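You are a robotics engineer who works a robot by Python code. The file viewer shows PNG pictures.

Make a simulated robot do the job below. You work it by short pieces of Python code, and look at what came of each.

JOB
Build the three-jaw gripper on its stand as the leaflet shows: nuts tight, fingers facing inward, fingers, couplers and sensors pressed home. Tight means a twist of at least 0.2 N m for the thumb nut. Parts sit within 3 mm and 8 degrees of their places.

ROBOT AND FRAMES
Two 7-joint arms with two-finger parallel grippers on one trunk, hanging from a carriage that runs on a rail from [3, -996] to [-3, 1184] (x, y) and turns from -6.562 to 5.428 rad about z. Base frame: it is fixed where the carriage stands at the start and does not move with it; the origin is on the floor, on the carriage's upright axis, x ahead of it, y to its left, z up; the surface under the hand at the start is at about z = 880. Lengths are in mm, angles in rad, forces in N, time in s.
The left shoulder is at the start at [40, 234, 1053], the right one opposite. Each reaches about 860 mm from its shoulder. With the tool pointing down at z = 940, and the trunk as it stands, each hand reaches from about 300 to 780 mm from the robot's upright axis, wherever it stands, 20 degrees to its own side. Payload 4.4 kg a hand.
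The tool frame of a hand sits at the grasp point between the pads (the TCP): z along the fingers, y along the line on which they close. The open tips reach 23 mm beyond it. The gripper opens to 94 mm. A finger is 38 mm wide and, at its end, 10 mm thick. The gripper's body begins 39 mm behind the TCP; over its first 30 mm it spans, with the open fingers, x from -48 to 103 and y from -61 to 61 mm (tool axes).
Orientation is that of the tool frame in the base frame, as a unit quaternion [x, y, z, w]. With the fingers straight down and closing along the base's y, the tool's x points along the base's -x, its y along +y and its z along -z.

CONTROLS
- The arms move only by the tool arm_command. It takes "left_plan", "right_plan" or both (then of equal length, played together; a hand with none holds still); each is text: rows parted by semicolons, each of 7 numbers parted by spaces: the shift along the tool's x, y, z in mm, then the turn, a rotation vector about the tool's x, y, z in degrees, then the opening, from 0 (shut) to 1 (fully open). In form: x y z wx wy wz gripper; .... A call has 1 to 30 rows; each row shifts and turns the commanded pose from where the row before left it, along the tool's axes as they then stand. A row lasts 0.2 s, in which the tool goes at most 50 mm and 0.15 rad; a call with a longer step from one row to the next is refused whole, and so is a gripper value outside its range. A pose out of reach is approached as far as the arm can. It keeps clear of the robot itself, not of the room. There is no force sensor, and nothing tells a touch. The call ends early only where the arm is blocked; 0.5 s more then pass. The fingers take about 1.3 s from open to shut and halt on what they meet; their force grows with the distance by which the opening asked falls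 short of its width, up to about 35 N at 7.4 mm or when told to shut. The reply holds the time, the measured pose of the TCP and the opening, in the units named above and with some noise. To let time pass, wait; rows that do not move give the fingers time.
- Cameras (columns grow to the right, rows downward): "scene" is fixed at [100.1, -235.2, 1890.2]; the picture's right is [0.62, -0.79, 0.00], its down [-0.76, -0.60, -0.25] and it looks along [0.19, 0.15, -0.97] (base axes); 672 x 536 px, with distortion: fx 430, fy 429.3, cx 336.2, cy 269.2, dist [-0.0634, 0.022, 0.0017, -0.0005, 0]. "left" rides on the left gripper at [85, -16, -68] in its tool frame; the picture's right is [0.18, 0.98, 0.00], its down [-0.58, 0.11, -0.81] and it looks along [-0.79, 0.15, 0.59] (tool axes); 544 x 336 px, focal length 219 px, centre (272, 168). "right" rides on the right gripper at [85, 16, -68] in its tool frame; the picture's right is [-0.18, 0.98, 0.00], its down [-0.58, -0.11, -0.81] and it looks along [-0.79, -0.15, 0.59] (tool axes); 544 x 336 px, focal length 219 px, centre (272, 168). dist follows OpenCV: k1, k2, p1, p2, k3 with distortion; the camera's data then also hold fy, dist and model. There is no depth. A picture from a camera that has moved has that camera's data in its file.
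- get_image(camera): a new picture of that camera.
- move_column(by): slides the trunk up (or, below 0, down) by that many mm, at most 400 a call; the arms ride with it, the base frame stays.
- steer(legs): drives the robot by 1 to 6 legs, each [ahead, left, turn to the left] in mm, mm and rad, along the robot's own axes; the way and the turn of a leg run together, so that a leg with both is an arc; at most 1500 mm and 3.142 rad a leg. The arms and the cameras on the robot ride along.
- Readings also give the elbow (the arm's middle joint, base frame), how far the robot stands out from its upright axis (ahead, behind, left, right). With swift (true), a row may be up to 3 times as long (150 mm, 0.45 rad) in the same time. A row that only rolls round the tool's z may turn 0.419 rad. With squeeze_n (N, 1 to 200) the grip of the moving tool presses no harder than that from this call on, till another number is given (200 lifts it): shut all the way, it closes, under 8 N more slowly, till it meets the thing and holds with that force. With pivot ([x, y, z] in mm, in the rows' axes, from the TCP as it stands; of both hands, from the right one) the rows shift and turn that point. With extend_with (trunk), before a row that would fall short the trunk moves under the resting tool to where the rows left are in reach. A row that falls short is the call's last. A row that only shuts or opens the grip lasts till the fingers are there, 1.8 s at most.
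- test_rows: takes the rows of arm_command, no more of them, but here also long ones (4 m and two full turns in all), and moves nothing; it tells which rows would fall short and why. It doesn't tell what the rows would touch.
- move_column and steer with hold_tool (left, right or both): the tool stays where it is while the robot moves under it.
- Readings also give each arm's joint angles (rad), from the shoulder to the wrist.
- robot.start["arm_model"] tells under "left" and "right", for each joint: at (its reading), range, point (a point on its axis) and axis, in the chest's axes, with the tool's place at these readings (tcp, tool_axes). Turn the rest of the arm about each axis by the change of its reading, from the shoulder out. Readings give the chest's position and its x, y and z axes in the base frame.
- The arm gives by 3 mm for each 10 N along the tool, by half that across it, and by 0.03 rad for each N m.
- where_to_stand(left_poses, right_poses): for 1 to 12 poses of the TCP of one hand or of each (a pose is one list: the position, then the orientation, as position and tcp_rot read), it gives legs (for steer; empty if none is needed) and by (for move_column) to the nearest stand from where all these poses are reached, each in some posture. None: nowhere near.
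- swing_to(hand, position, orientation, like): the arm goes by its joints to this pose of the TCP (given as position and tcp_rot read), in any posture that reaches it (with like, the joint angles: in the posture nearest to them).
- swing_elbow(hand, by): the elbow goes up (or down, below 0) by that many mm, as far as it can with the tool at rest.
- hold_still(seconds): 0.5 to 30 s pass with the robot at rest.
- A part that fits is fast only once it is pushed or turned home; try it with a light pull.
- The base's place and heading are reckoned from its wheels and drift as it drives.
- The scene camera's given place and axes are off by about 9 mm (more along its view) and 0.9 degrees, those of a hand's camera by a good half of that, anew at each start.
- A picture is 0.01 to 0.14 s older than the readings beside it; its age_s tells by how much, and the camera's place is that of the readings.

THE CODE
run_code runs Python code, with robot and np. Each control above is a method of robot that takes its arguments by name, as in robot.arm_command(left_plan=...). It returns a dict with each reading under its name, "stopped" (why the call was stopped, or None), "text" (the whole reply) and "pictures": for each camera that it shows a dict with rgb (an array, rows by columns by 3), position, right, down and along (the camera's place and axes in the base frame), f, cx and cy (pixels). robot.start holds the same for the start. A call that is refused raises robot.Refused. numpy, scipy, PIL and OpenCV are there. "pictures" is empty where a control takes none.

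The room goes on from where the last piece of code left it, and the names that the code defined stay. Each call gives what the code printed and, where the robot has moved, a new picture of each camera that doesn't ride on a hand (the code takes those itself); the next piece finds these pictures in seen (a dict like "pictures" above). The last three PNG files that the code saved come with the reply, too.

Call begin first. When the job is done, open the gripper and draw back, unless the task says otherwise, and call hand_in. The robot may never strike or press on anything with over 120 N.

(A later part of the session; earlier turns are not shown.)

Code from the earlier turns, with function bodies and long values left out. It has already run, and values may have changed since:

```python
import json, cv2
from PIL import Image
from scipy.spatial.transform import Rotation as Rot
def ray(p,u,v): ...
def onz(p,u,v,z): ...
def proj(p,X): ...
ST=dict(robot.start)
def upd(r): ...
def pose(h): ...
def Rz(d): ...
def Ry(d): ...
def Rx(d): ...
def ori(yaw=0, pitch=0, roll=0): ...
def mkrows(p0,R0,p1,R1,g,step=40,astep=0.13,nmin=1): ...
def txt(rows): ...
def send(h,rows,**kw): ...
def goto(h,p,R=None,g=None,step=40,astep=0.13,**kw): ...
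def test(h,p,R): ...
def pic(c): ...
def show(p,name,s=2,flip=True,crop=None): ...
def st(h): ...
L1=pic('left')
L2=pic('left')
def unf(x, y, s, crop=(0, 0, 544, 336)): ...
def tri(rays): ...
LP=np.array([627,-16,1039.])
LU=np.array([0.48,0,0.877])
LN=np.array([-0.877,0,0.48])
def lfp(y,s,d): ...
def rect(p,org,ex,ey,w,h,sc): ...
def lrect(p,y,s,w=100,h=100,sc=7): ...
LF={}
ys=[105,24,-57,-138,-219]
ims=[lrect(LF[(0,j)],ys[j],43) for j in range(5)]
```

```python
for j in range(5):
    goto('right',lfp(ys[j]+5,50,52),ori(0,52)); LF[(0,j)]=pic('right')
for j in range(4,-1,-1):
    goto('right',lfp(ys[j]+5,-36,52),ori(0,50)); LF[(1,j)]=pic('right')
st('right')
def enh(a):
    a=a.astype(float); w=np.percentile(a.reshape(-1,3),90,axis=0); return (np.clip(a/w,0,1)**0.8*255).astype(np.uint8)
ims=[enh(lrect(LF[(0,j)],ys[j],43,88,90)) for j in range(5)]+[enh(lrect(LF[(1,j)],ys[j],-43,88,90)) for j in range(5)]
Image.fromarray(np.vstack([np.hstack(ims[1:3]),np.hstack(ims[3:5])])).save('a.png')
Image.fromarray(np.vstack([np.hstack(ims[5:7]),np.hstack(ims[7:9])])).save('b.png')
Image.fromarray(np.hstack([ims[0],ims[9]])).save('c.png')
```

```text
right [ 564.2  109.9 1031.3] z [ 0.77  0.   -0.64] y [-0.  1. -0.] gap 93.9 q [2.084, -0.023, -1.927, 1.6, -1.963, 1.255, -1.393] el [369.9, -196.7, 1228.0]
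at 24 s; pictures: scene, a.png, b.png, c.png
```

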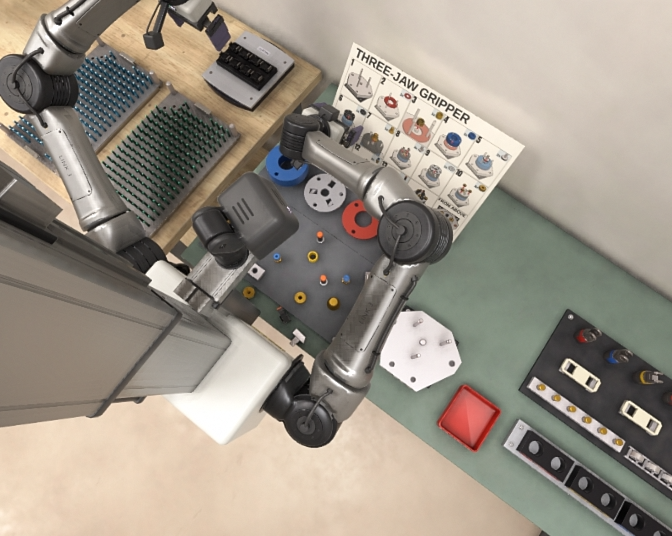

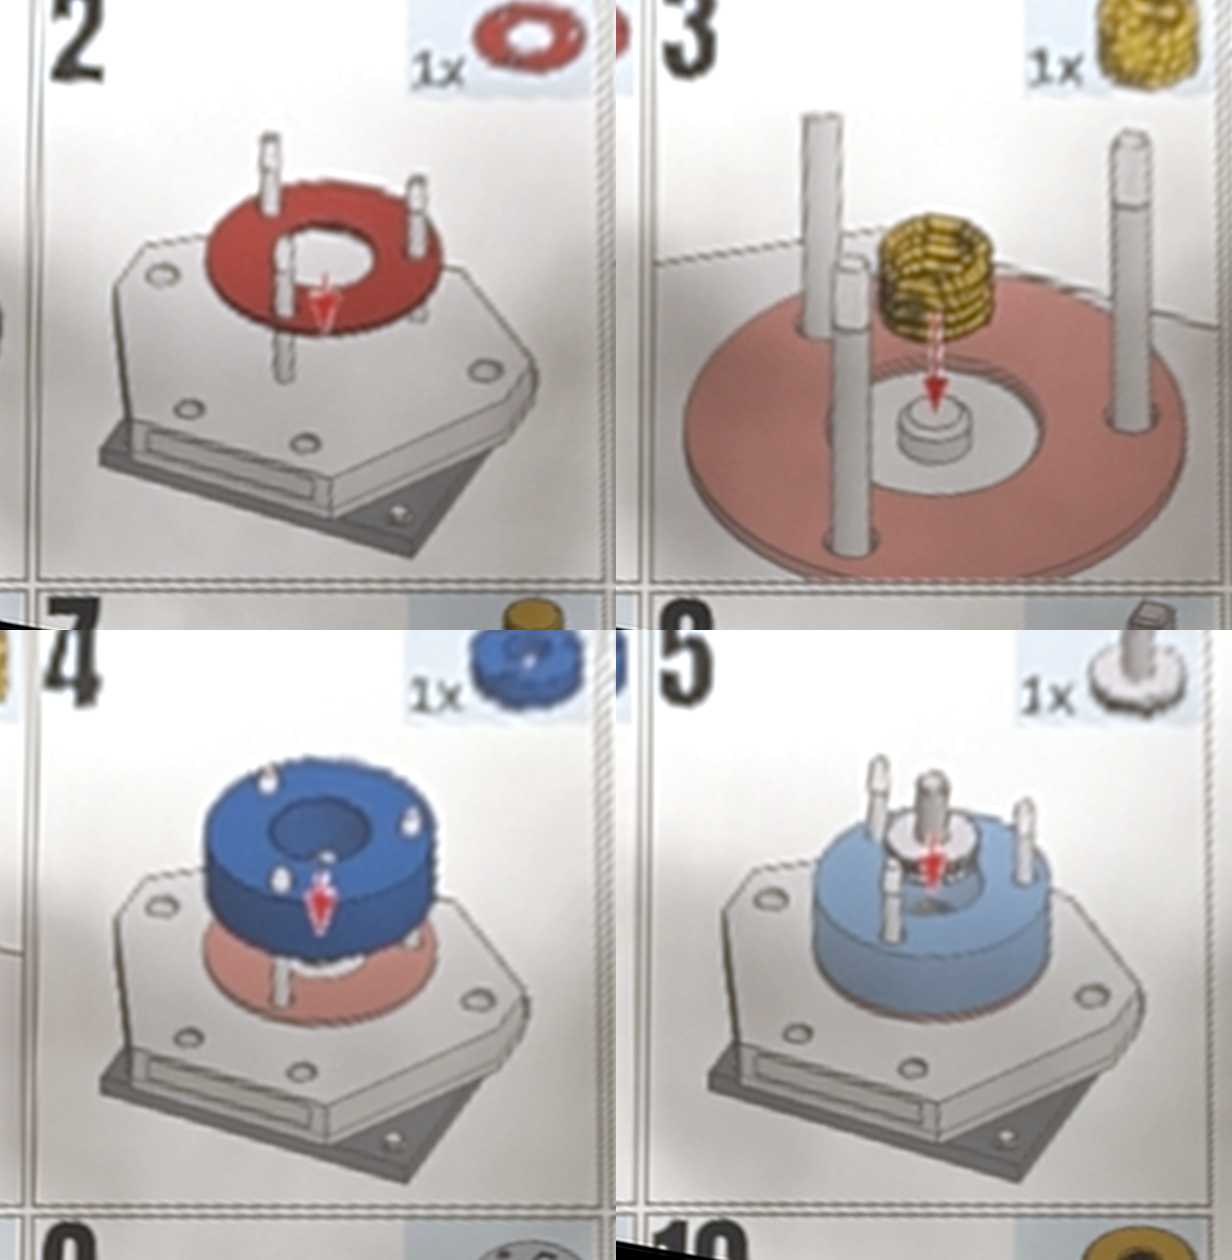

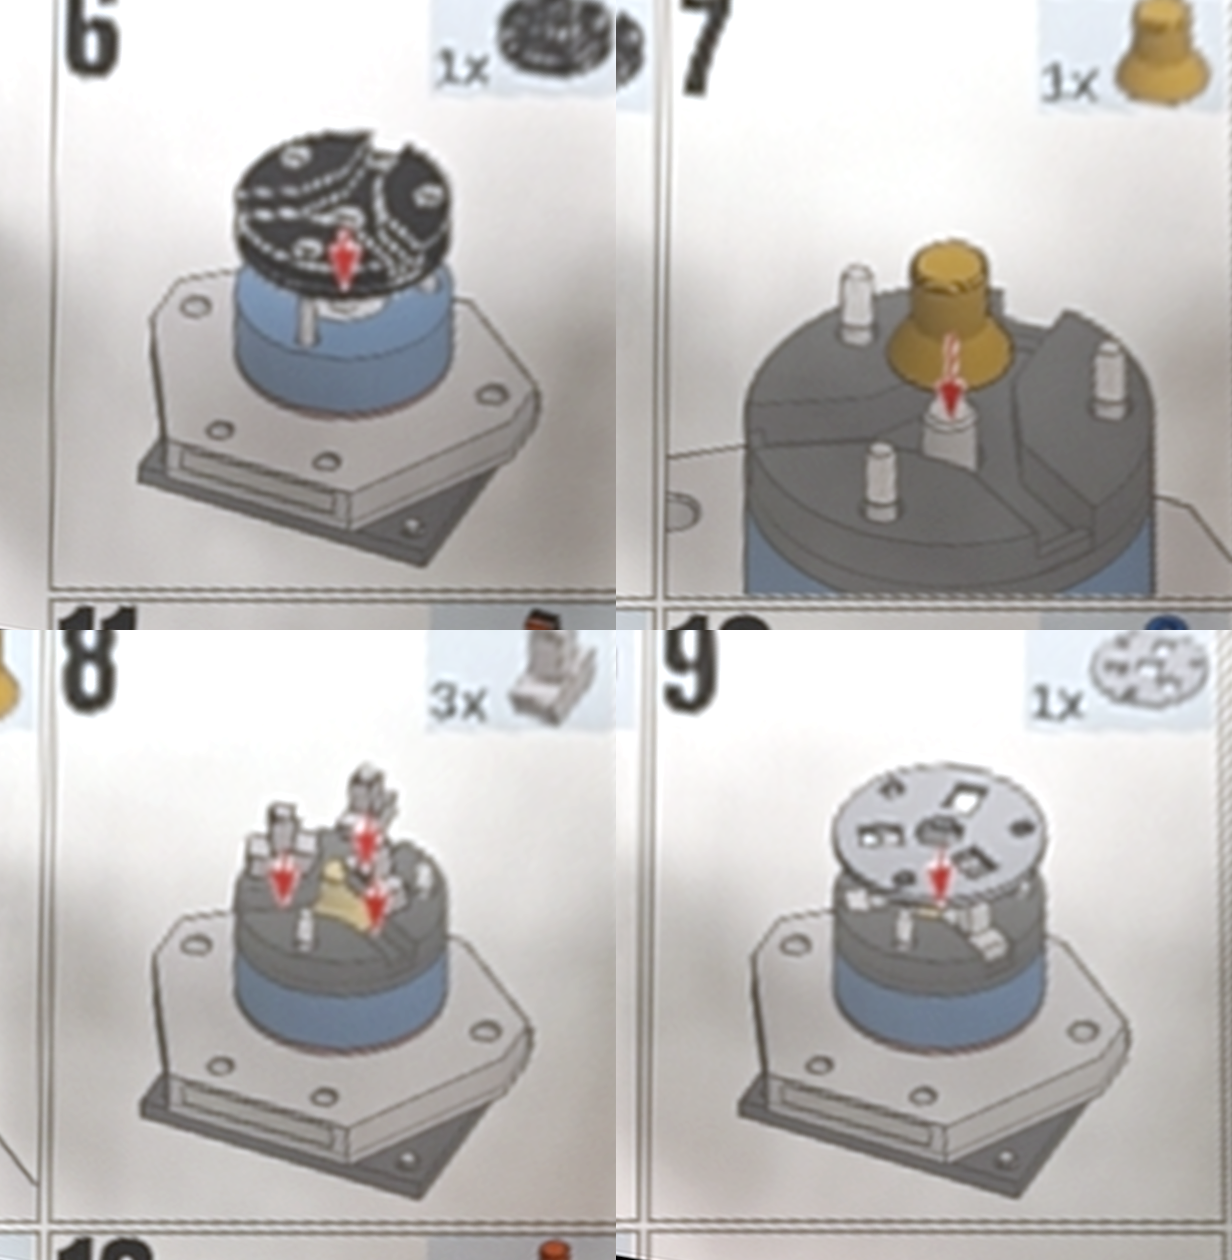

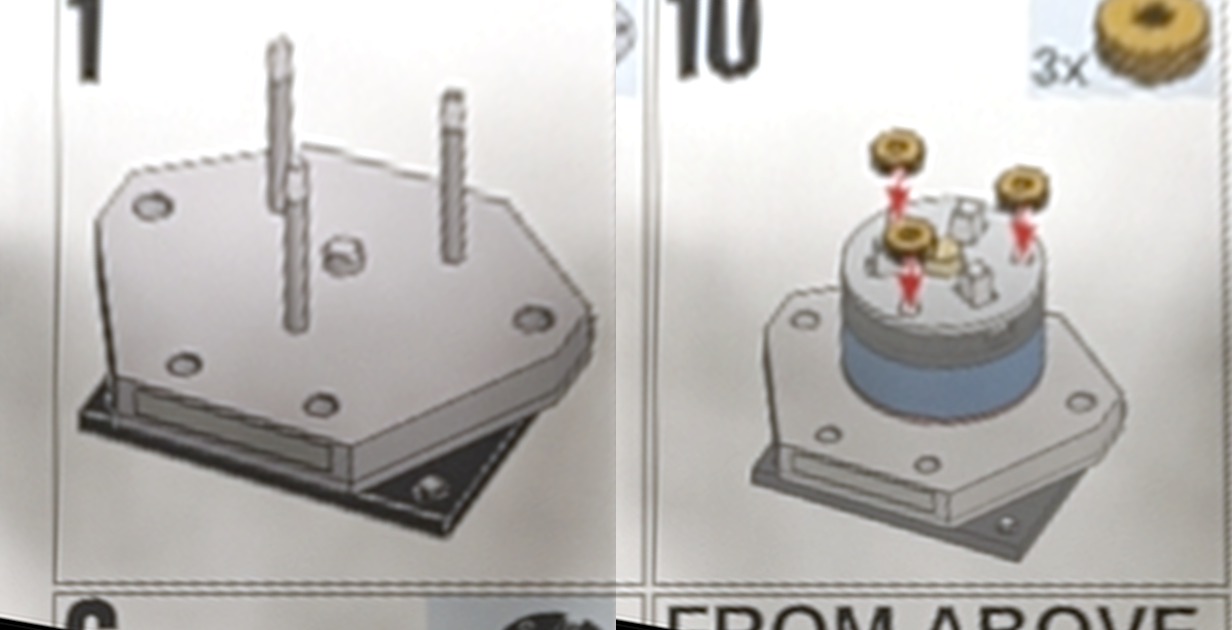

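```python
for j in range(5):
    goto('right',lfp(ys[j]+(0 if j==0 else 5),-105,48),ori(0,40)); LF[(2,j)]=pic('right')
st('right')
ims=[enh(lrect(LF[(2,j)],ys[j],-125,88,92,8)) for j in range(5)]
Image.fromarray(np.hstack(ims[0:2])).save('a.png')
Image.fromarray(np.hstack(ims[2:4])).save('b.png')
Image.fromarray(enh(lrect(LF[(2,4)],ys[4],-125,88,92,12))).save('c.png')
```

```text
right [ 535.4 -213.   971.2] z [ 0.65 -0.   -0.76] y [0. 1. 0.] gap 93.9 q [2.162, 0.808, -2.171, 2.14, -2.047, 1.063, -1.656] el [278.7, -488.8, 1195.4]
at 29 s; pictures: scene, a.png, b.png, c.png
```

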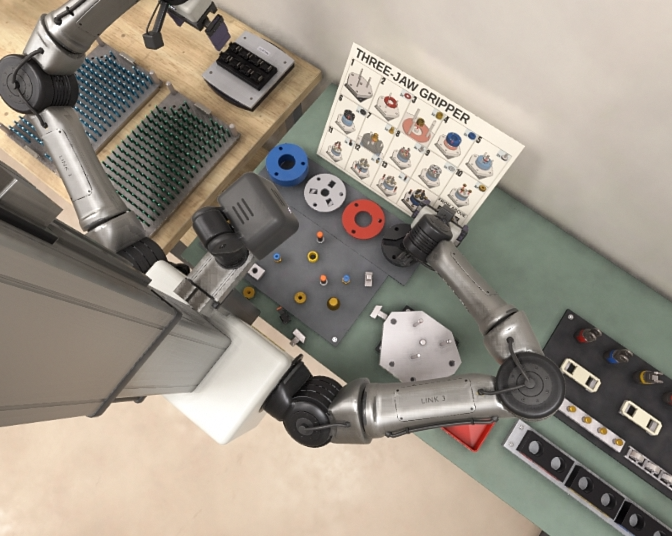

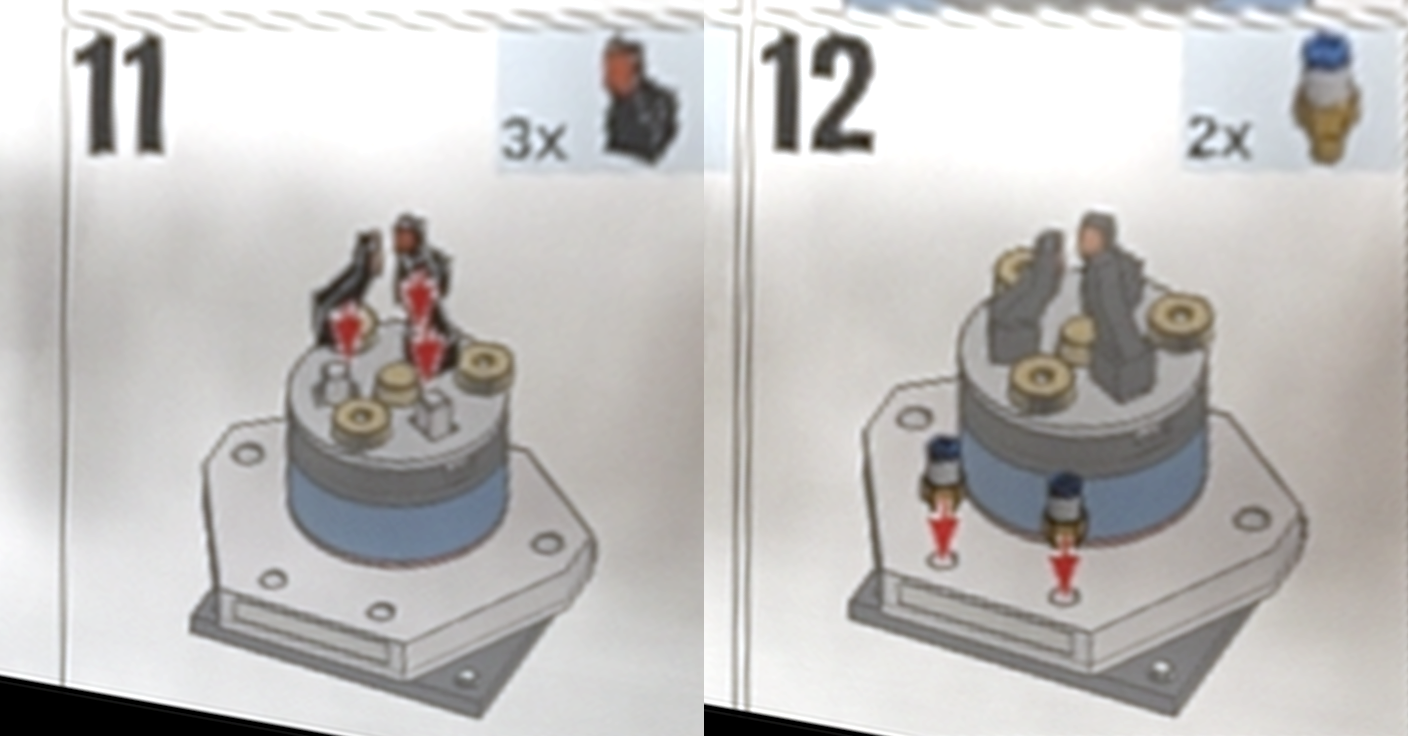

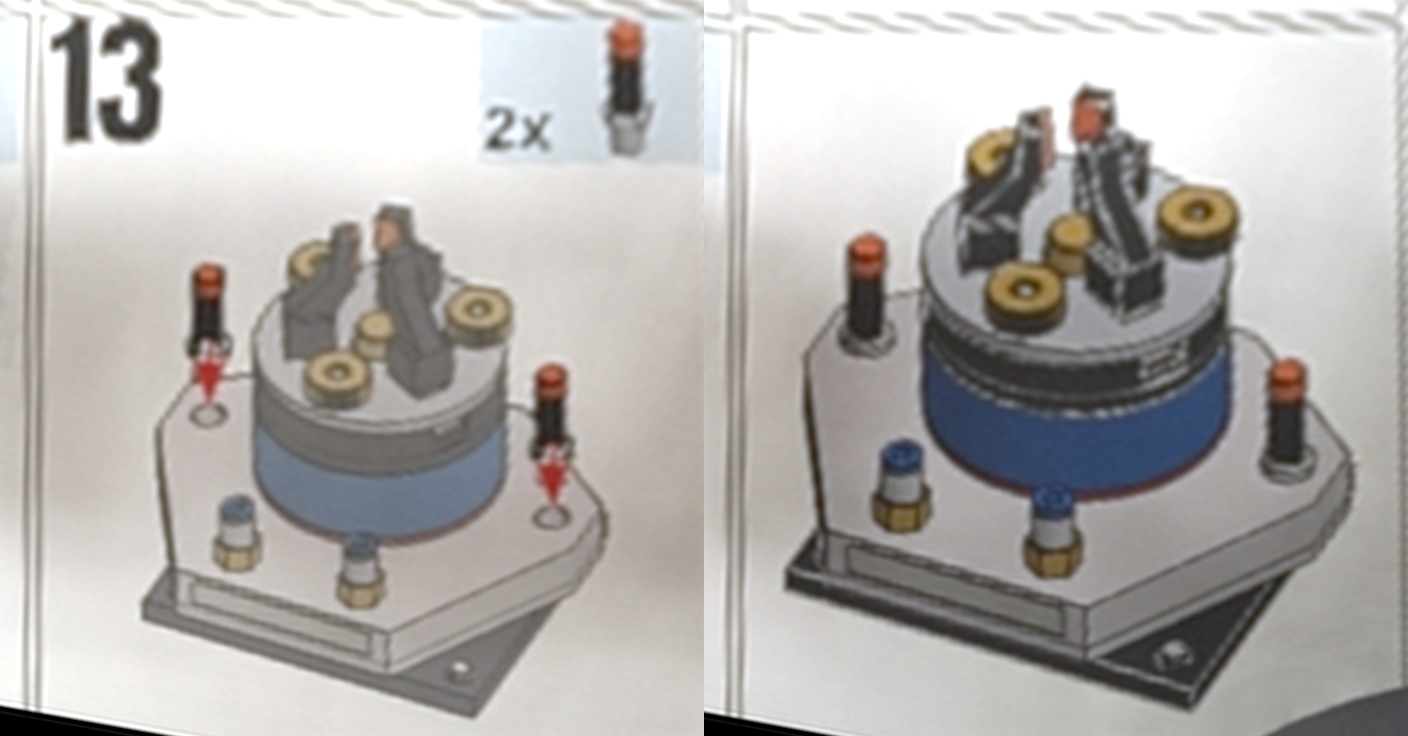

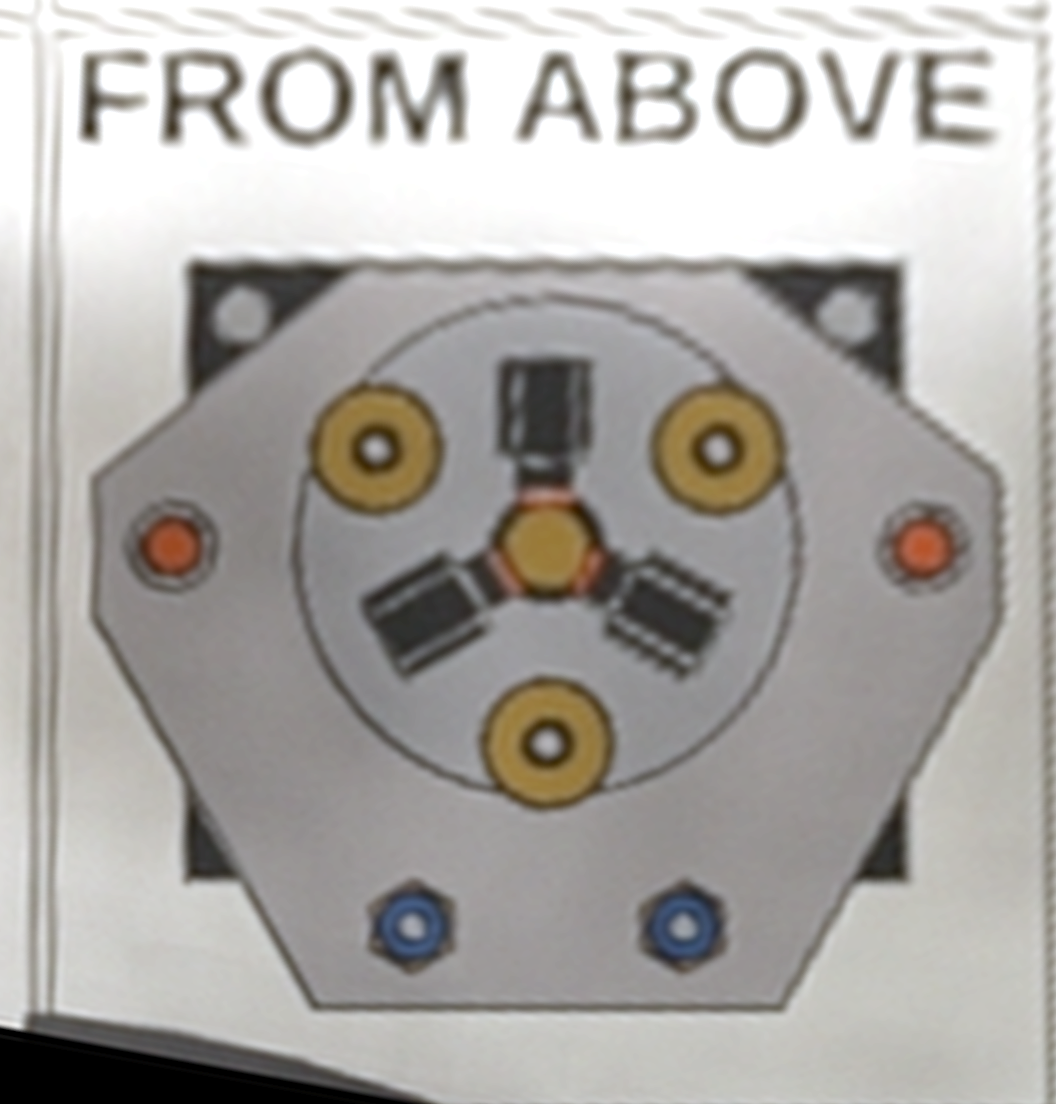

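```python
def multi(h,c,n=4):
    ps=[pic(h) for i in range(n)]
    p=dict(ps[-1]); p['rgb']=np.mean([q['rgb'] for q in ps],0).round().astype(np.uint8); return p
goto('right',lfp(-200,-60,55),ori(0,50))
goto('right',lfp(-75,22,42),ori(0,60)); I8=multi('right',0)
goto('right',lfp(-52,-5,42),ori(0,60)); C8=multi('right',0)
goto('right',lfp(-235,108,46),ori(0,60)); I5=multi('right',0)
goto('right',lfp(82,-50,44),ori(0,55)); I11=multi('right',0)
Image.fromarray(np.hstack([enh(lrect(I8,-84,-2,34,34,14)),enh(lrect(I5,-246,84,34,34,14)),enh(lrect(I11,76,-90,34,34,14))])).save('a.png')
Image.fromarray(enh(lrect(C8,-57,-33,60,50,18))).save('b.png')
goto('right',[480,0,1100],ori(0,30))
```

```text
at 37 s; pictures: scene, a.png, b.png
```

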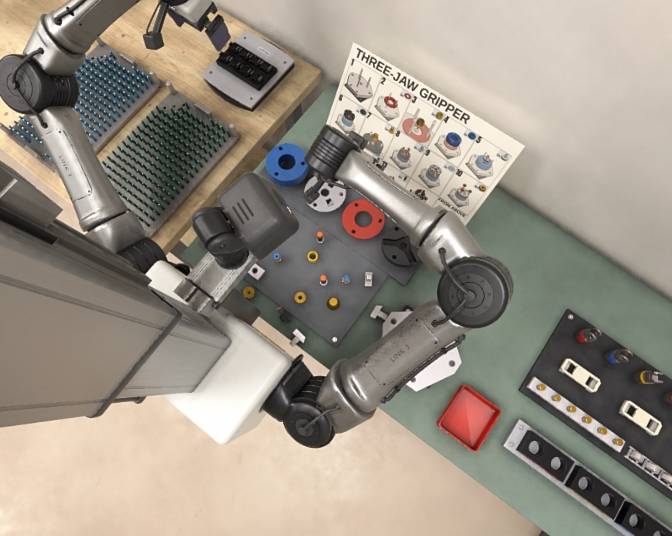

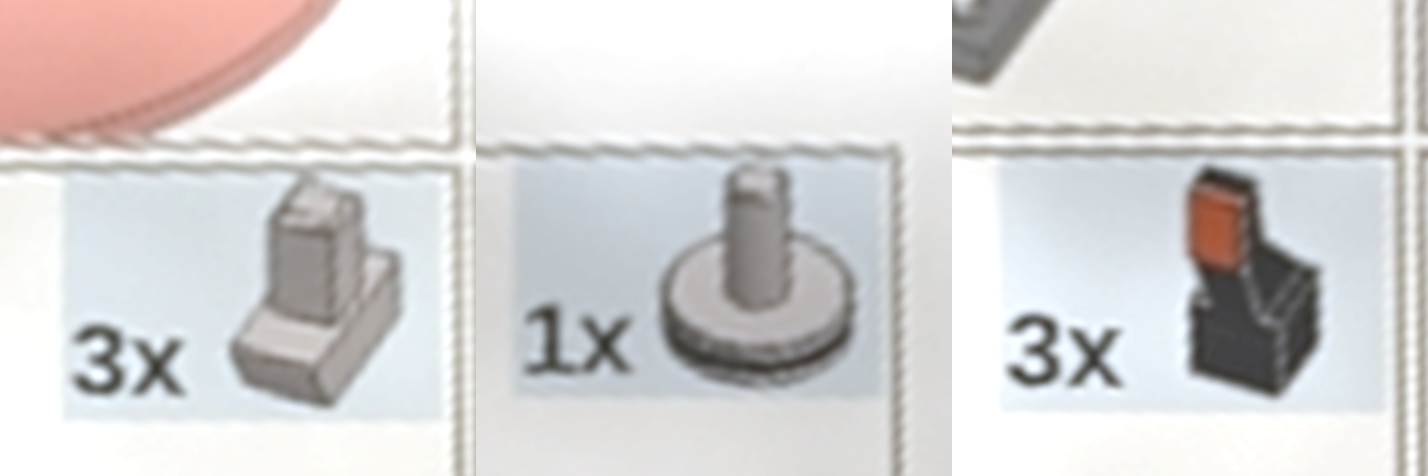

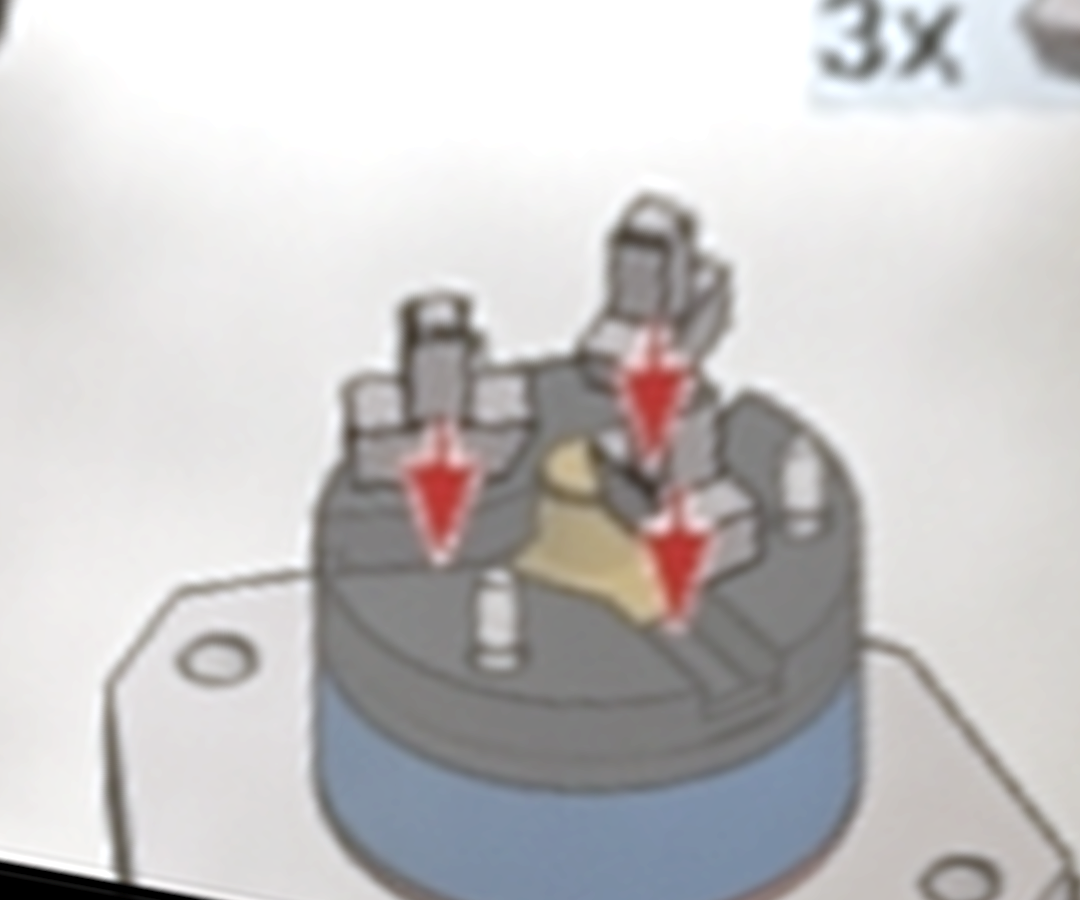

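```python
goto('right',[480,-300,1150],ori(0,15))
r=upd(robot.move_column(by=300)); print(r['text'])
r=upd(robot.steer(legs=[[0,-600,0]])); print(r['text'])
S1=pic('scene')
Image.fromarray(S1['rgb']).crop((170,120,470,420)).resize((1350,1350),Image.LANCZOS).save('a.png')
```

```text
time: 43.7
left_position: [480.6, 376.3, 1531.3]
left_tcp_rot: [-0.002, 0.996, 0.001, 0.088]
left_finger_gap: 94.1
left_joint angles: [2.508, 0.925, -1.948, 1.51, 1.995, -1.85, 0.56]
left_elbow: [197.0, 513.9, 1544.2]
right_position: [480.3, -301.4, 1452.6]
right_tcp_rot: [0.0, 0.991, -0.001, 0.131]
right_finger_gap: 93.9
right_joint angles: [2.292, 0.965, -1.766, 1.829, -1.279, 1.686, -2.286]
right_elbow: [224.5, -522.9, 1503.7]
trunk travel left (down, up): [-490.0, 280.0]
robot x, y, heading: [1.5, -0.1, 0.0]
stands out: [520.0, 94.0, 593.0, 600.0]
chest position: [-0.4, 0.4, 1349.4]
chest axes: [[1.0, 0.0, 0.0001], [0.0, 1.0, 0.0], [-0.0001, 0.0, 1.0]]
time: 47.3
left_position: [487.0, -244.8, 1532.5]
left_tcp_rot: [0.004, 0.996, 0.002, 0.088]
left_finger_gap: 94.1
left_joint angles: [2.51, 0.925, -1.948, 1.506, 1.995, -1.852, 0.559]
left_elbow: [203.3, -102.0, 1543.0]
right_position: [477.4, -923.6, 1451.3]
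right_tcp_rot: [0.007, 0.991, -0.002, 0.132]
right_finger_gap: 93.9
right_joint angles: [2.292, 0.963, -1.765, 1.827, -1.278, 1.686, -2.286]
right_elbow: [216.5, -1144.7, 1503.9]
trunk travel left (down, up): [-487.0, 283.0]
robot x, y, heading: [1.0, -614.1, -0.005]
stands out: [520.0, 94.0, 594.0, 600.0]
chest position: [1.5, -616.5, 1350.4]
chest axes: [[0.9999, -0.0123, 0.0], [0.0123, 0.9999, 0.0002], [0.0, -0.0002, 1.0]]
at 47 s; pictures: scene, a.png
```

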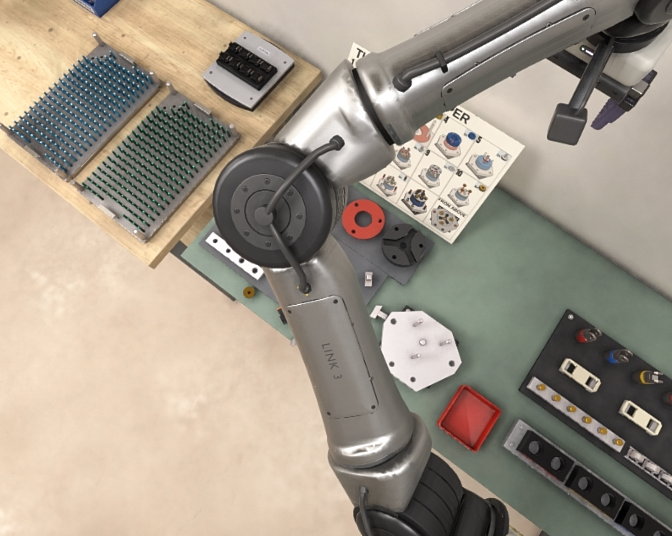

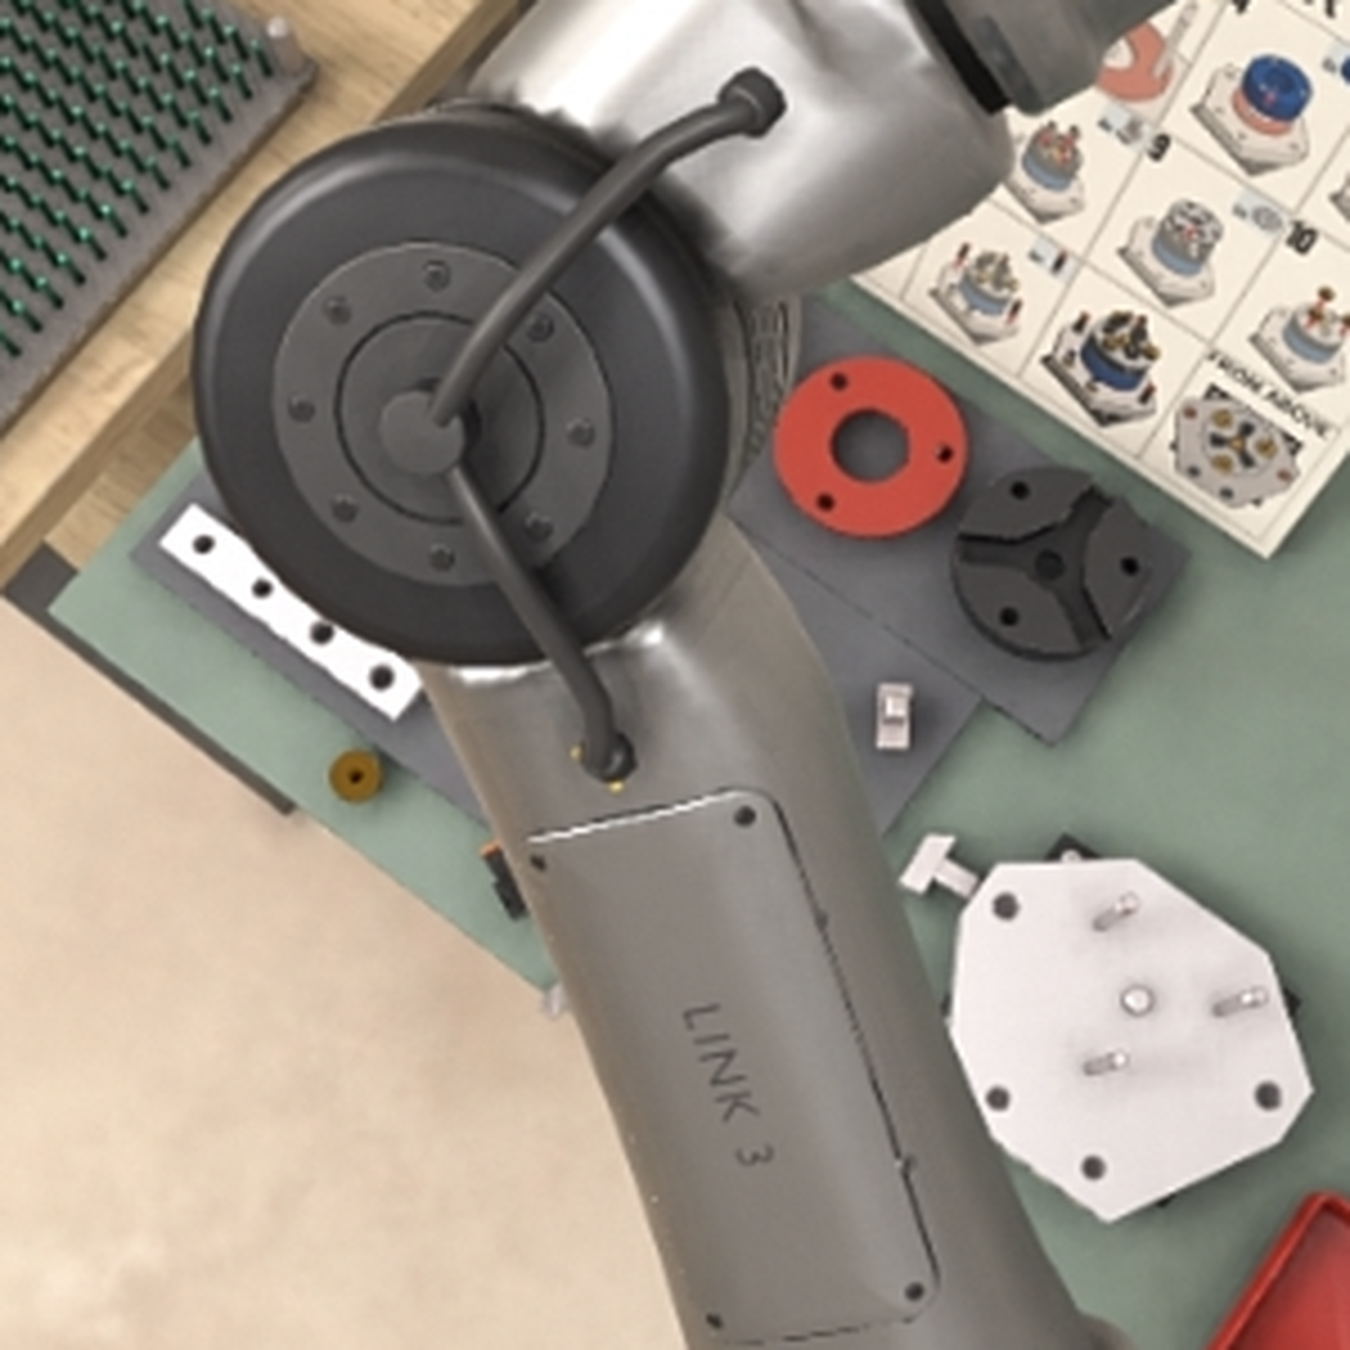

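```python
print(test('left',[560,-680,1480],ori(-20,15)))
goto('left',[560,-680,1480],ori(-20,15)); st('left')
S1=pic('scene')
Image.fromarray(S1['rgb']).crop((170,120,470,420)).resize((1350,1350),Image.LANCZOS).save('a.png')
```

```text
every row is in reach
left [ 558.5 -679.5 1478.7] z [ 0.23 -0.09 -0.97] y [ 0.34  0.94 -0.01] gap 94.1 q [2.229, 0.061, -1.785, 1.154, 2.068, -1.504, 0.724] el [345.8, -391.3, 1576.5]
at 50 s; pictures: scene, a.png
```

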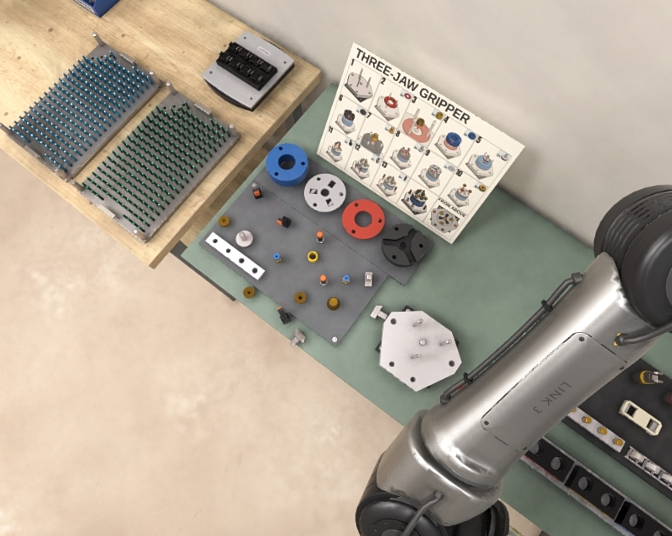

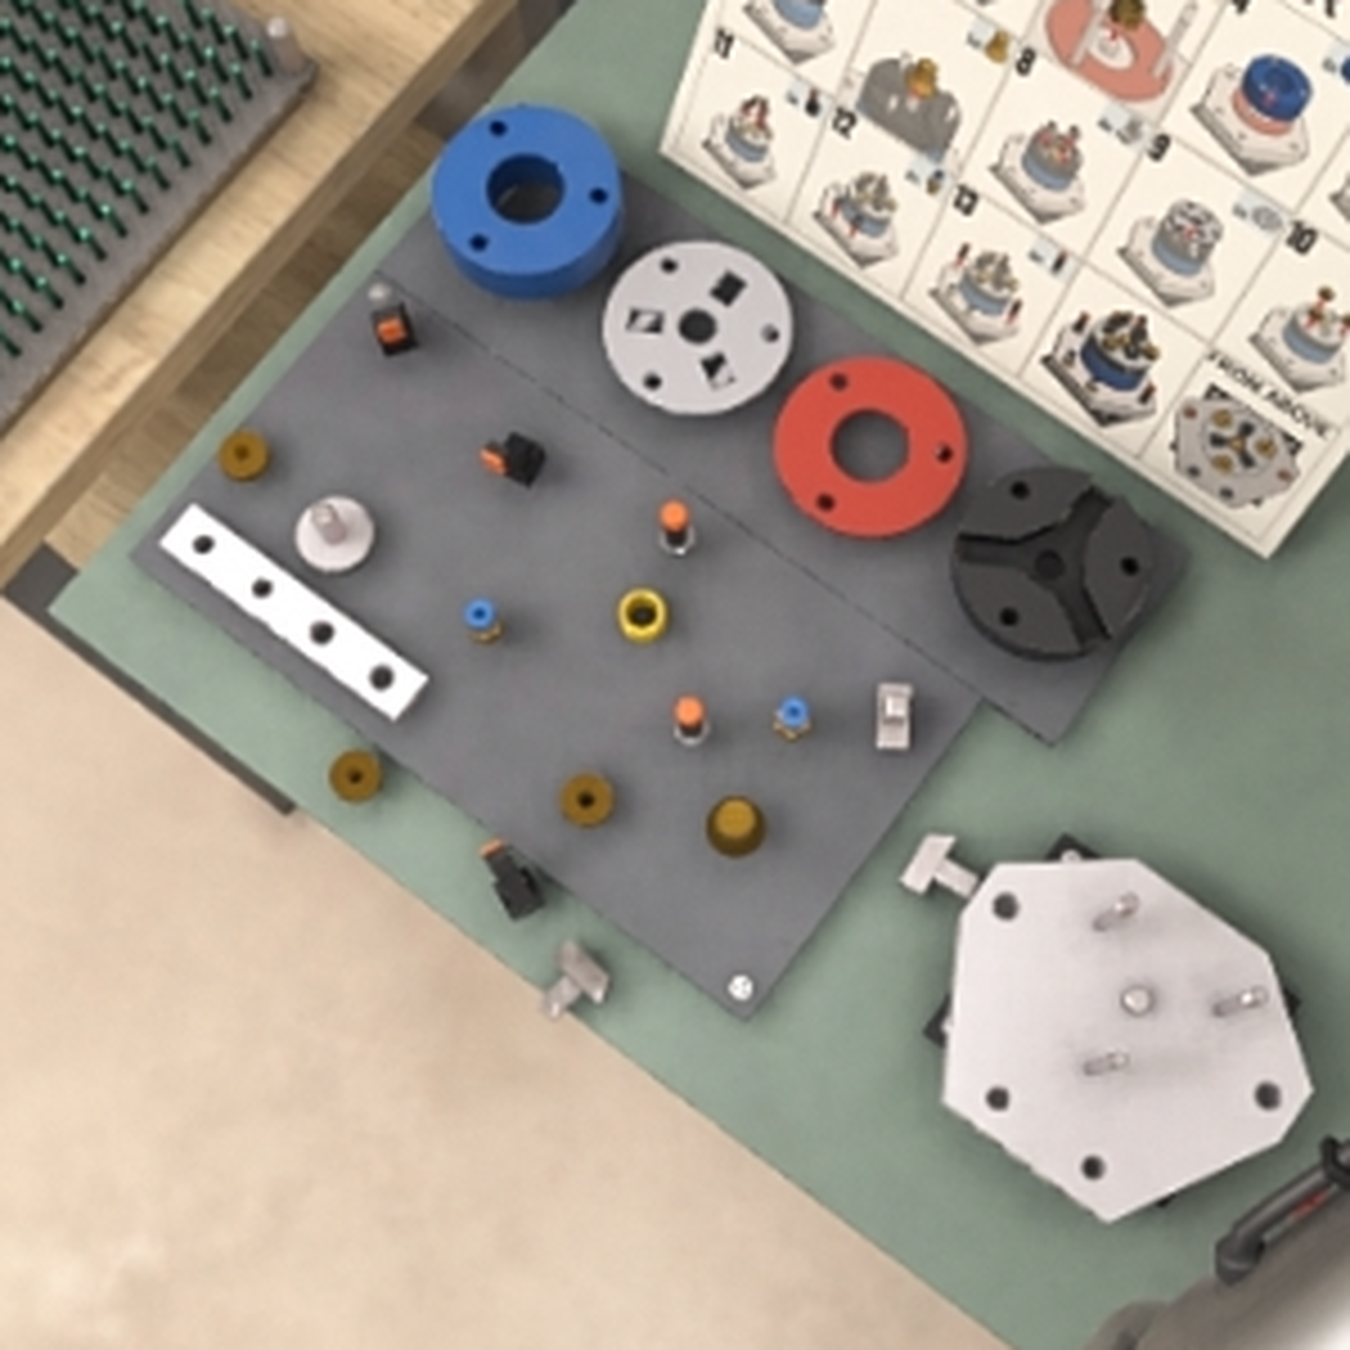

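```python
def s45(x,y): return 170+x/4.5-0.5,120+y/4.5-0.5
items=dict(blue=(526,190,915),grey=(698,327,895),red=(870,446,895),black=(1050,562,900),nutA=(243,455,892),nutB=(355,776,888),nutC=(587,800,892),piston=(335,535,892),
 f1=(392,338,895),f2=(522,460,895),f3=(515,885,888),cp1=(485,628,892),cp2=(792,725,892),se1=(676,540,892),se2=(690,730,892),spring=(643,614,900),cone=(736,826,888),
 j1=(895,717,895),j2=(935,868,888),j3=(578,978,888),stand=(1137,1000,915),barL=(178,525,895),barR=(412,698,895),edge1=(48,608,880),edge2=(1010,1345,880))
for k,(x,y,z) in items.items(): print(k,onz(S1,*s45(x,y),z))
top=rect(S1,[320,-130,885],[0,-1,0],[-1,0,0],900,560,1.5)
Image.fromarray(top).save('a.png')
```

```text
blue [438.62 188.07 915.  ]
grey [439.1   66.48 895.  ]
red [441.57 -51.81 895.  ]
black [ 446.52 -168.95  900.  ]
nutA [226.36 217.97 892.  ]
nutB [128.35  51.88 888.  ]
nutC [193.62 -53.71 892.  ]
piston [222.61 147.03 892.  ]
f1 [329.14 197.17 895.  ]
f2 [317.92  93.32 895.  ]
f3 [136.   -51.84 888.  ]
cp1 [232.57  48.65 892.  ]
cp2 [ 291.62 -113.67  892.  ]
se1 [334.39  -1.18 892.  ]
se2 [256.3  -72.86 892.  ]
spring [289.26 -15.06 900.  ]
cone [ 231.34 -123.27  888.  ]
j1 [ 327.95 -154.24  895.  ]
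j2 [ 277.73 -218.79  888.  ]
j3 [ 118.89 -108.13  888.  ]
stand [ 281.77 -339.    915.  ]
barL [173.83 217.64 895.  ]
barR [178.75  53.59 895.  ]
edge1 [ 95.28 249.   880.  ]
edge2 [ 109.95 -391.91  880.  ]
at 50 s; pictures: a.png
```

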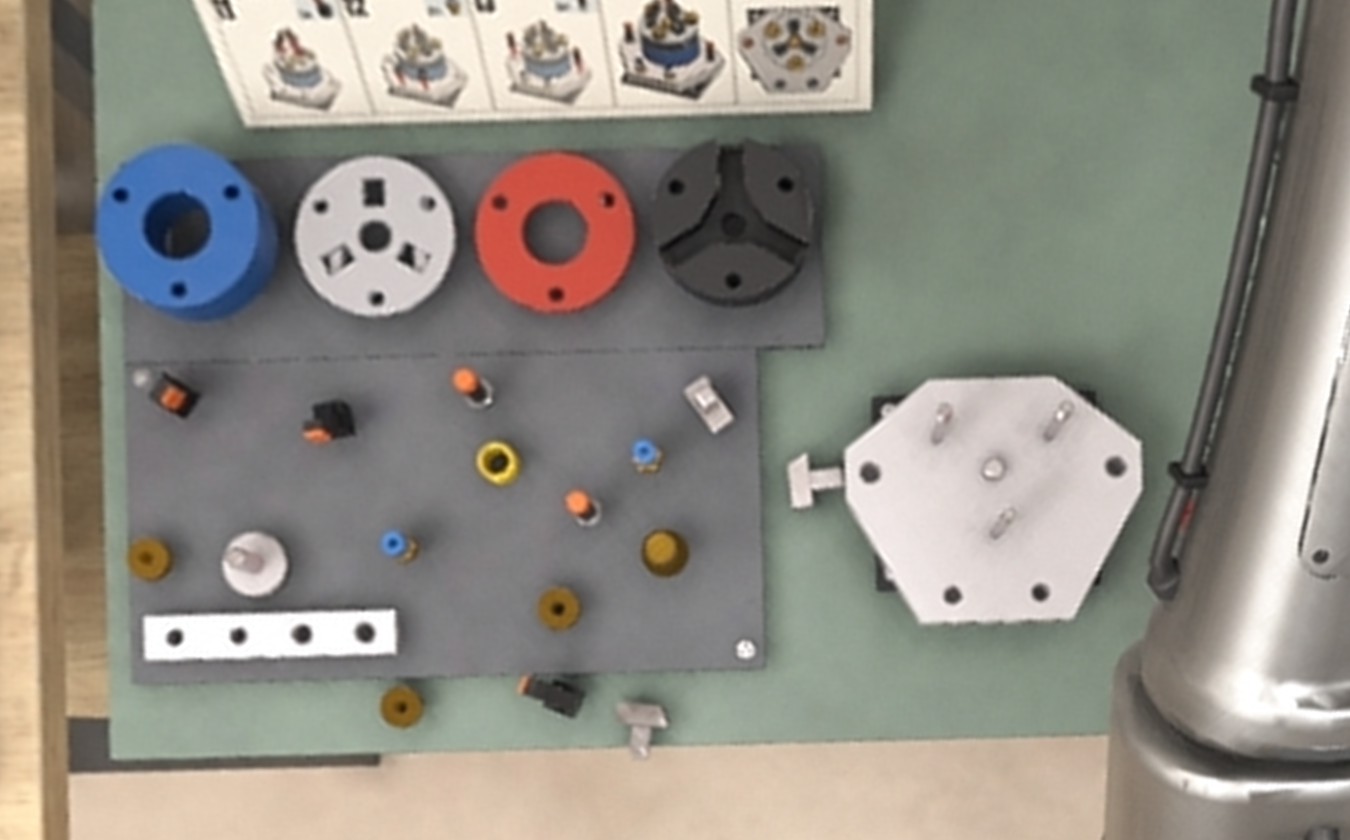

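```python
goto('left',[480,-300,1480],ori(0,10))
r=upd(robot.steer(legs=[[0,480,0]])); print(r['text'])
AM=robot.start['arm_model']
def fk(h,q):
    m=AM[h]; R=np.eye(3); t=np.zeros(3); pts=[]; axs=[]
    for i in range(7):
        a=np.array(m['axis'][i]);a=a/np.linalg.norm(a); p=np.array(m['point'][i])
        pts.append(R@p+t); axs.append(R@a)
        Ri=Rot.from_rotvec(a*(q[i]-m['at'][i])).as_matrix()
        t=t+R@(p-Ri@p); R=R@Ri
    return R@np.array(m['tcp'])+t, R@np.array(m['tool_axes']).T, np.array(pts), np.array(axs)
def chest(): return np.array(ST['chest position']),np.array(ST['chest axes']).T
def fkw(h,q):
    c,C=chest(); p,R,pts,axs=fk(h,q); return C@p+c,C@R,pts@C.T+c
for h in('left','right'):
    p,R,pts=fkw(h,ST[h+'_joint angles']); print(p,pose(h)[0],Rot.from_matrix(R.T@pose(h)[1]).as_rotvec(degrees=True))
print(chest())
```

```text
time: 55.9
left_position: [473.8, 179.2, 1482.7]
left_tcp_rot: [-0.002, 0.996, 0.001, 0.09]
left_finger_gap: 94.1
left_joint angles: [2.463, 0.932, -1.941, 1.728, 2.004, -1.724, 0.763]
left_elbow: [208.8, 378.7, 1534.6]
right_position: [478.5, -442.7, 1451.9]
right_tcp_rot: [0.006, 0.991, -0.002, 0.132]
right_finger_gap: 93.9
right_joint angles: [2.292, 0.963, -1.765, 1.827, -1.278, 1.688, -2.286]
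right_elbow: [217.0, -665.8, 1502.7]
trunk travel left (down, up): [-487.0, 283.0]
robot x, y, heading: [3.8, -139.2, -0.011]
stands out: [514.0, 94.0, 597.0, 600.0]
chest position: [0.7, -137.4, 1348.9]
chest axes: [[1.0, -0.0093, 0.0003], [0.0093, 1.0, 0.0001], [-0.0003, -0.0001, 1.0]]
[ 474.4   178.9  1481.51] [ 473.8  179.2 1482.7] [-0.02  0.11 -0.04]
[ 477.59 -443.23 1451.12] [ 478.5 -442.7 1451.9] [-0.14 -0.04  0.11]
(array([   0.7, -137.4, 1348.9]), array([[ 1.  ,  0.01, -0.  ],
       [-0.01,  1.  , -0.  ],
       [ 0.  ,  0.  ,  1.  ]]))
at 56 s; pictures: scene
```

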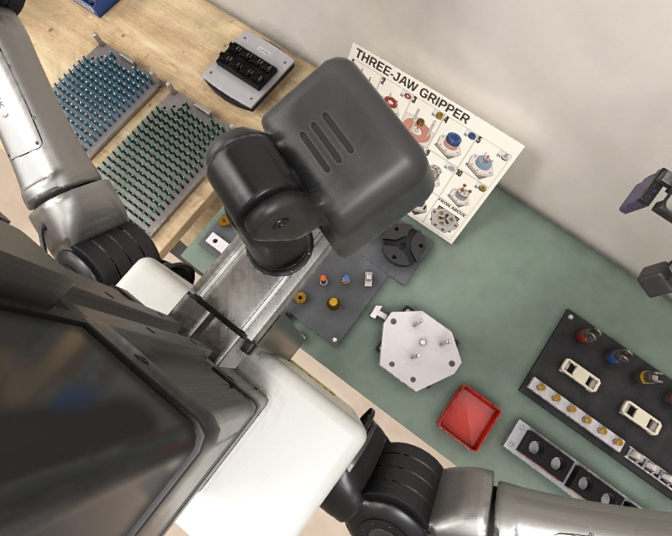

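```python
P=[];Q=[];J=[];Cs=[];Cp=[]
for i in range(12):
    r=upd(robot.get_image(camera='right')); P.append(r['right_position']);Q.append(r['right_tcp_rot']);J.append(r['right_joint angles']);Cs.append(r['chest position']);Cp.append(r['pictures']['right']['position'])
print(np.std(P,0),np.std(Q,0)*2*57.3,np.std(J,0)*1000,np.std(Cs,0),np.std(Cp,0)); print(np.array(P)[:4],np.array(Cp)[:4],Q[:4]); print(r['time'])
def ik(h,p,R,q0,iters=60,cz=None):
    c,C=chest()
    if cz is not None: c=np.array(cz,float)
    pt=C.T@(np.array(p,float)-c); Rt=C.T@R
    lo,hi=np.array(AM[h]['range']).T; q=np.clip(np.array(q0,float),lo,hi)
    for it in range(iters):
        x,Rr,pts,axs=fk(h,q)
        e=np.r_[(pt-x)/300,Rot.from_matrix(Rt@Rr.T).as_rotvec()]
        if np.linalg.norm(e)<1e-3: return q,True
        Jm=np.vstack([np.cross(axs,x-pts).T/300,axs.T])
        w=np.ones(7)
        for k in range(2):
            Jw=Jm*w; dq=w*(Jw.T@np.linalg.solve(Jw@Jw.T+1e-3*np.eye(6),e))
            w[((q<=lo+1e-6)&(dq<0))|((q>=hi-1e-6)&(dq>0))]=0
        dq*=min(1,0.4/np.abs(dq).max()); q=np.clip(q+dq,lo,hi)
    return q,False
for h in('right','left'):
  for n,p in dict(stand=[282,-339,960],j3=[119,-108,905],nutA=[226,218,910],blue=[438,188,930],mid=[260,0,910]).items():
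    q,ok=ik(h,p,ori(0),ST[h+'_joint angles']); print(h,n,ok,q,fkw(h,q)[2][3])
```

```text
Traceback (most recent call last):
  File "code15", line 4, in <module>
    r=upd(robot.get_image(camera='right')); P.append(r['right_position']);Q.append(r['right_tcp_rot']);J.append(r['right_joint angles']);Cs.append(r['chest position']);Cp.append(r['pictures']['right']['position'])
                                                     ~^^^^^^^^^^^^^^^^^^
KeyError: 'right_position'
at 56 s; pictures: none, as the robot has not moved
```

```python
r=robot.get_image(camera='right'); print({k:v for k,v in r.items() if k!='pictures'})
P=[];Q=[];J=[];Cs=[];Cp=[];Ca=[]
for i in range(10):
    r=upd(robot.hold_still(seconds=0.5)); P.append(r['right_position']);Q.append(r['right_tcp_rot']);J.append(r['right_joint angles']);Cs.append(r['chest position'])
    p=pic('right');Cp.append(p['position']);Ca.append(p['along'])
print(np.std(P,0),np.std(Q,0)*2*57.3,np.std(J,0)*1000,np.std(Cs,0),np.std(Cp,0),np.std(Ca,0)*57.3); print(np.array(P)[:4],np.array(Cp)[:4],Q[:4]); print(r['time'])
def ik(h,p,R,q0,iters=60,cz=None):
    c,C=chest()
    if cz is not None: c=np.array(cz,float)
    pt=C.T@(np.array(p,float)-c); Rt=C.T@R
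    lo,hi=np.array(AM[h]['range']).T; q=np.clip(np.array(q0,float),lo,hi)
    for it in range(iters):
        x,Rr,pts,axs=fk(h,q)
        e=np.r_[(pt-x)/300,Rot.from_matrix(Rt@Rr.T).as_rotvec()]
        if np.linalg.norm(e)<1e-3: return q,True
        Jm=np.vstack([np.cross(axs,x-pts).T/300,axs.T])
        w=np.ones(7)
        for k in range(2):
            Jw=Jm*w; dq=w*(Jw.T@np.linalg.solve(Jw@Jw.T+1e-3*np.eye(6),e))
            w[((q<=lo+1e-6)&(dq<0))|((q>=hi-1e-6)&(dq>0))]=0
        dq*=min(1,0.4/np.abs(dq).max()); q=np.clip(q+dq,lo,hi)
    return q,False
for h in('right','left'):
  for n,p in dict(stand=[282,-339,960],j3=[119,-108,905],nutA=[226,218,910],blue=[438,188,930],mid=[260,0,910]).items():
    q,ok=ik(h,p,ori(0),ST[h+'_joint angles']); print(h,n,ok,q,fkw(h,q)[2][3])
```

```text
{'stopped': None, 'text': 'taken', 'taken': ''}
[0.   0.   0.03] [0. 0. 0. 0.] [0. 0. 0. 0. 0. 0. 0.] [0. 0. 0.] [0.   0.03 0.  ] [0. 0. 0.]
[[ 478.3 -442.4 1451.7]
 [ 478.3 -442.4 1451.8]
 [ 478.3 -442.4 1451.8]
 [ 478.3 -442.4 1451.8]] [[ 380.4 -425.8 1497.3]
 [ 380.4 -425.7 1497.3]
 [ 380.4 -425.7 1497.3]
 [ 380.4 -425.7 1497.3]] [[0.006, 0.991, -0.003, 0.132], [0.006, 0.991, -0.003, 0.132], [0.006, 0.991, -0.003, 0.132], [0.006, 0.991, -0.003, 0.132]]
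61.0
right stand True [ 1.41  0.78 -2.27  2.34 -2.28  1.11 -1.38] [ 311.06 -621.86 1283.63]
right j3 True [ 1.16 -0.17 -2.35  2.14 -2.32  1.28 -0.56] [ 364.89 -290.83 1181.62]
right nutA False [ 0.49 -0.4  -1.44  1.05 -2.64  1.87 -1.43] [ 199.9  -198.43 1057.27]
right blue False [ 1.06 -0.4  -1.74  0.7  -1.95  1.36 -1.66] [ 327.89 -199.77 1182.3 ]
right mid True [ 1.31 -0.26 -2.2   1.69 -1.93  1.07 -1.03] [ 378.15 -255.47 1238.6 ]
left stand True [ 1.46 -0.4  -2.16  1.54  1.47 -1.02  2.01] [ 371.65  -76.41 1295.13]
left j3 True [ 1.17 -0.04 -2.43  2.26  0.69 -1.28  2.64] [ 377.02   56.66 1182.33]
left nutA True [ 1.43  1.24 -2.55  2.28  0.62 -0.86  1.45] [ 179.44  444.   1303.78]
left blue True [ 1.57  0.88 -2.38  1.82  1.32 -0.79  1.06] [ 300.27  369.55 1326.64]
left mid True [ 1.34  0.49 -2.37  2.24  0.76 -1.07  2.06] [ 369.88  252.18 1248.93]
at 61 s; pictures: scene
```

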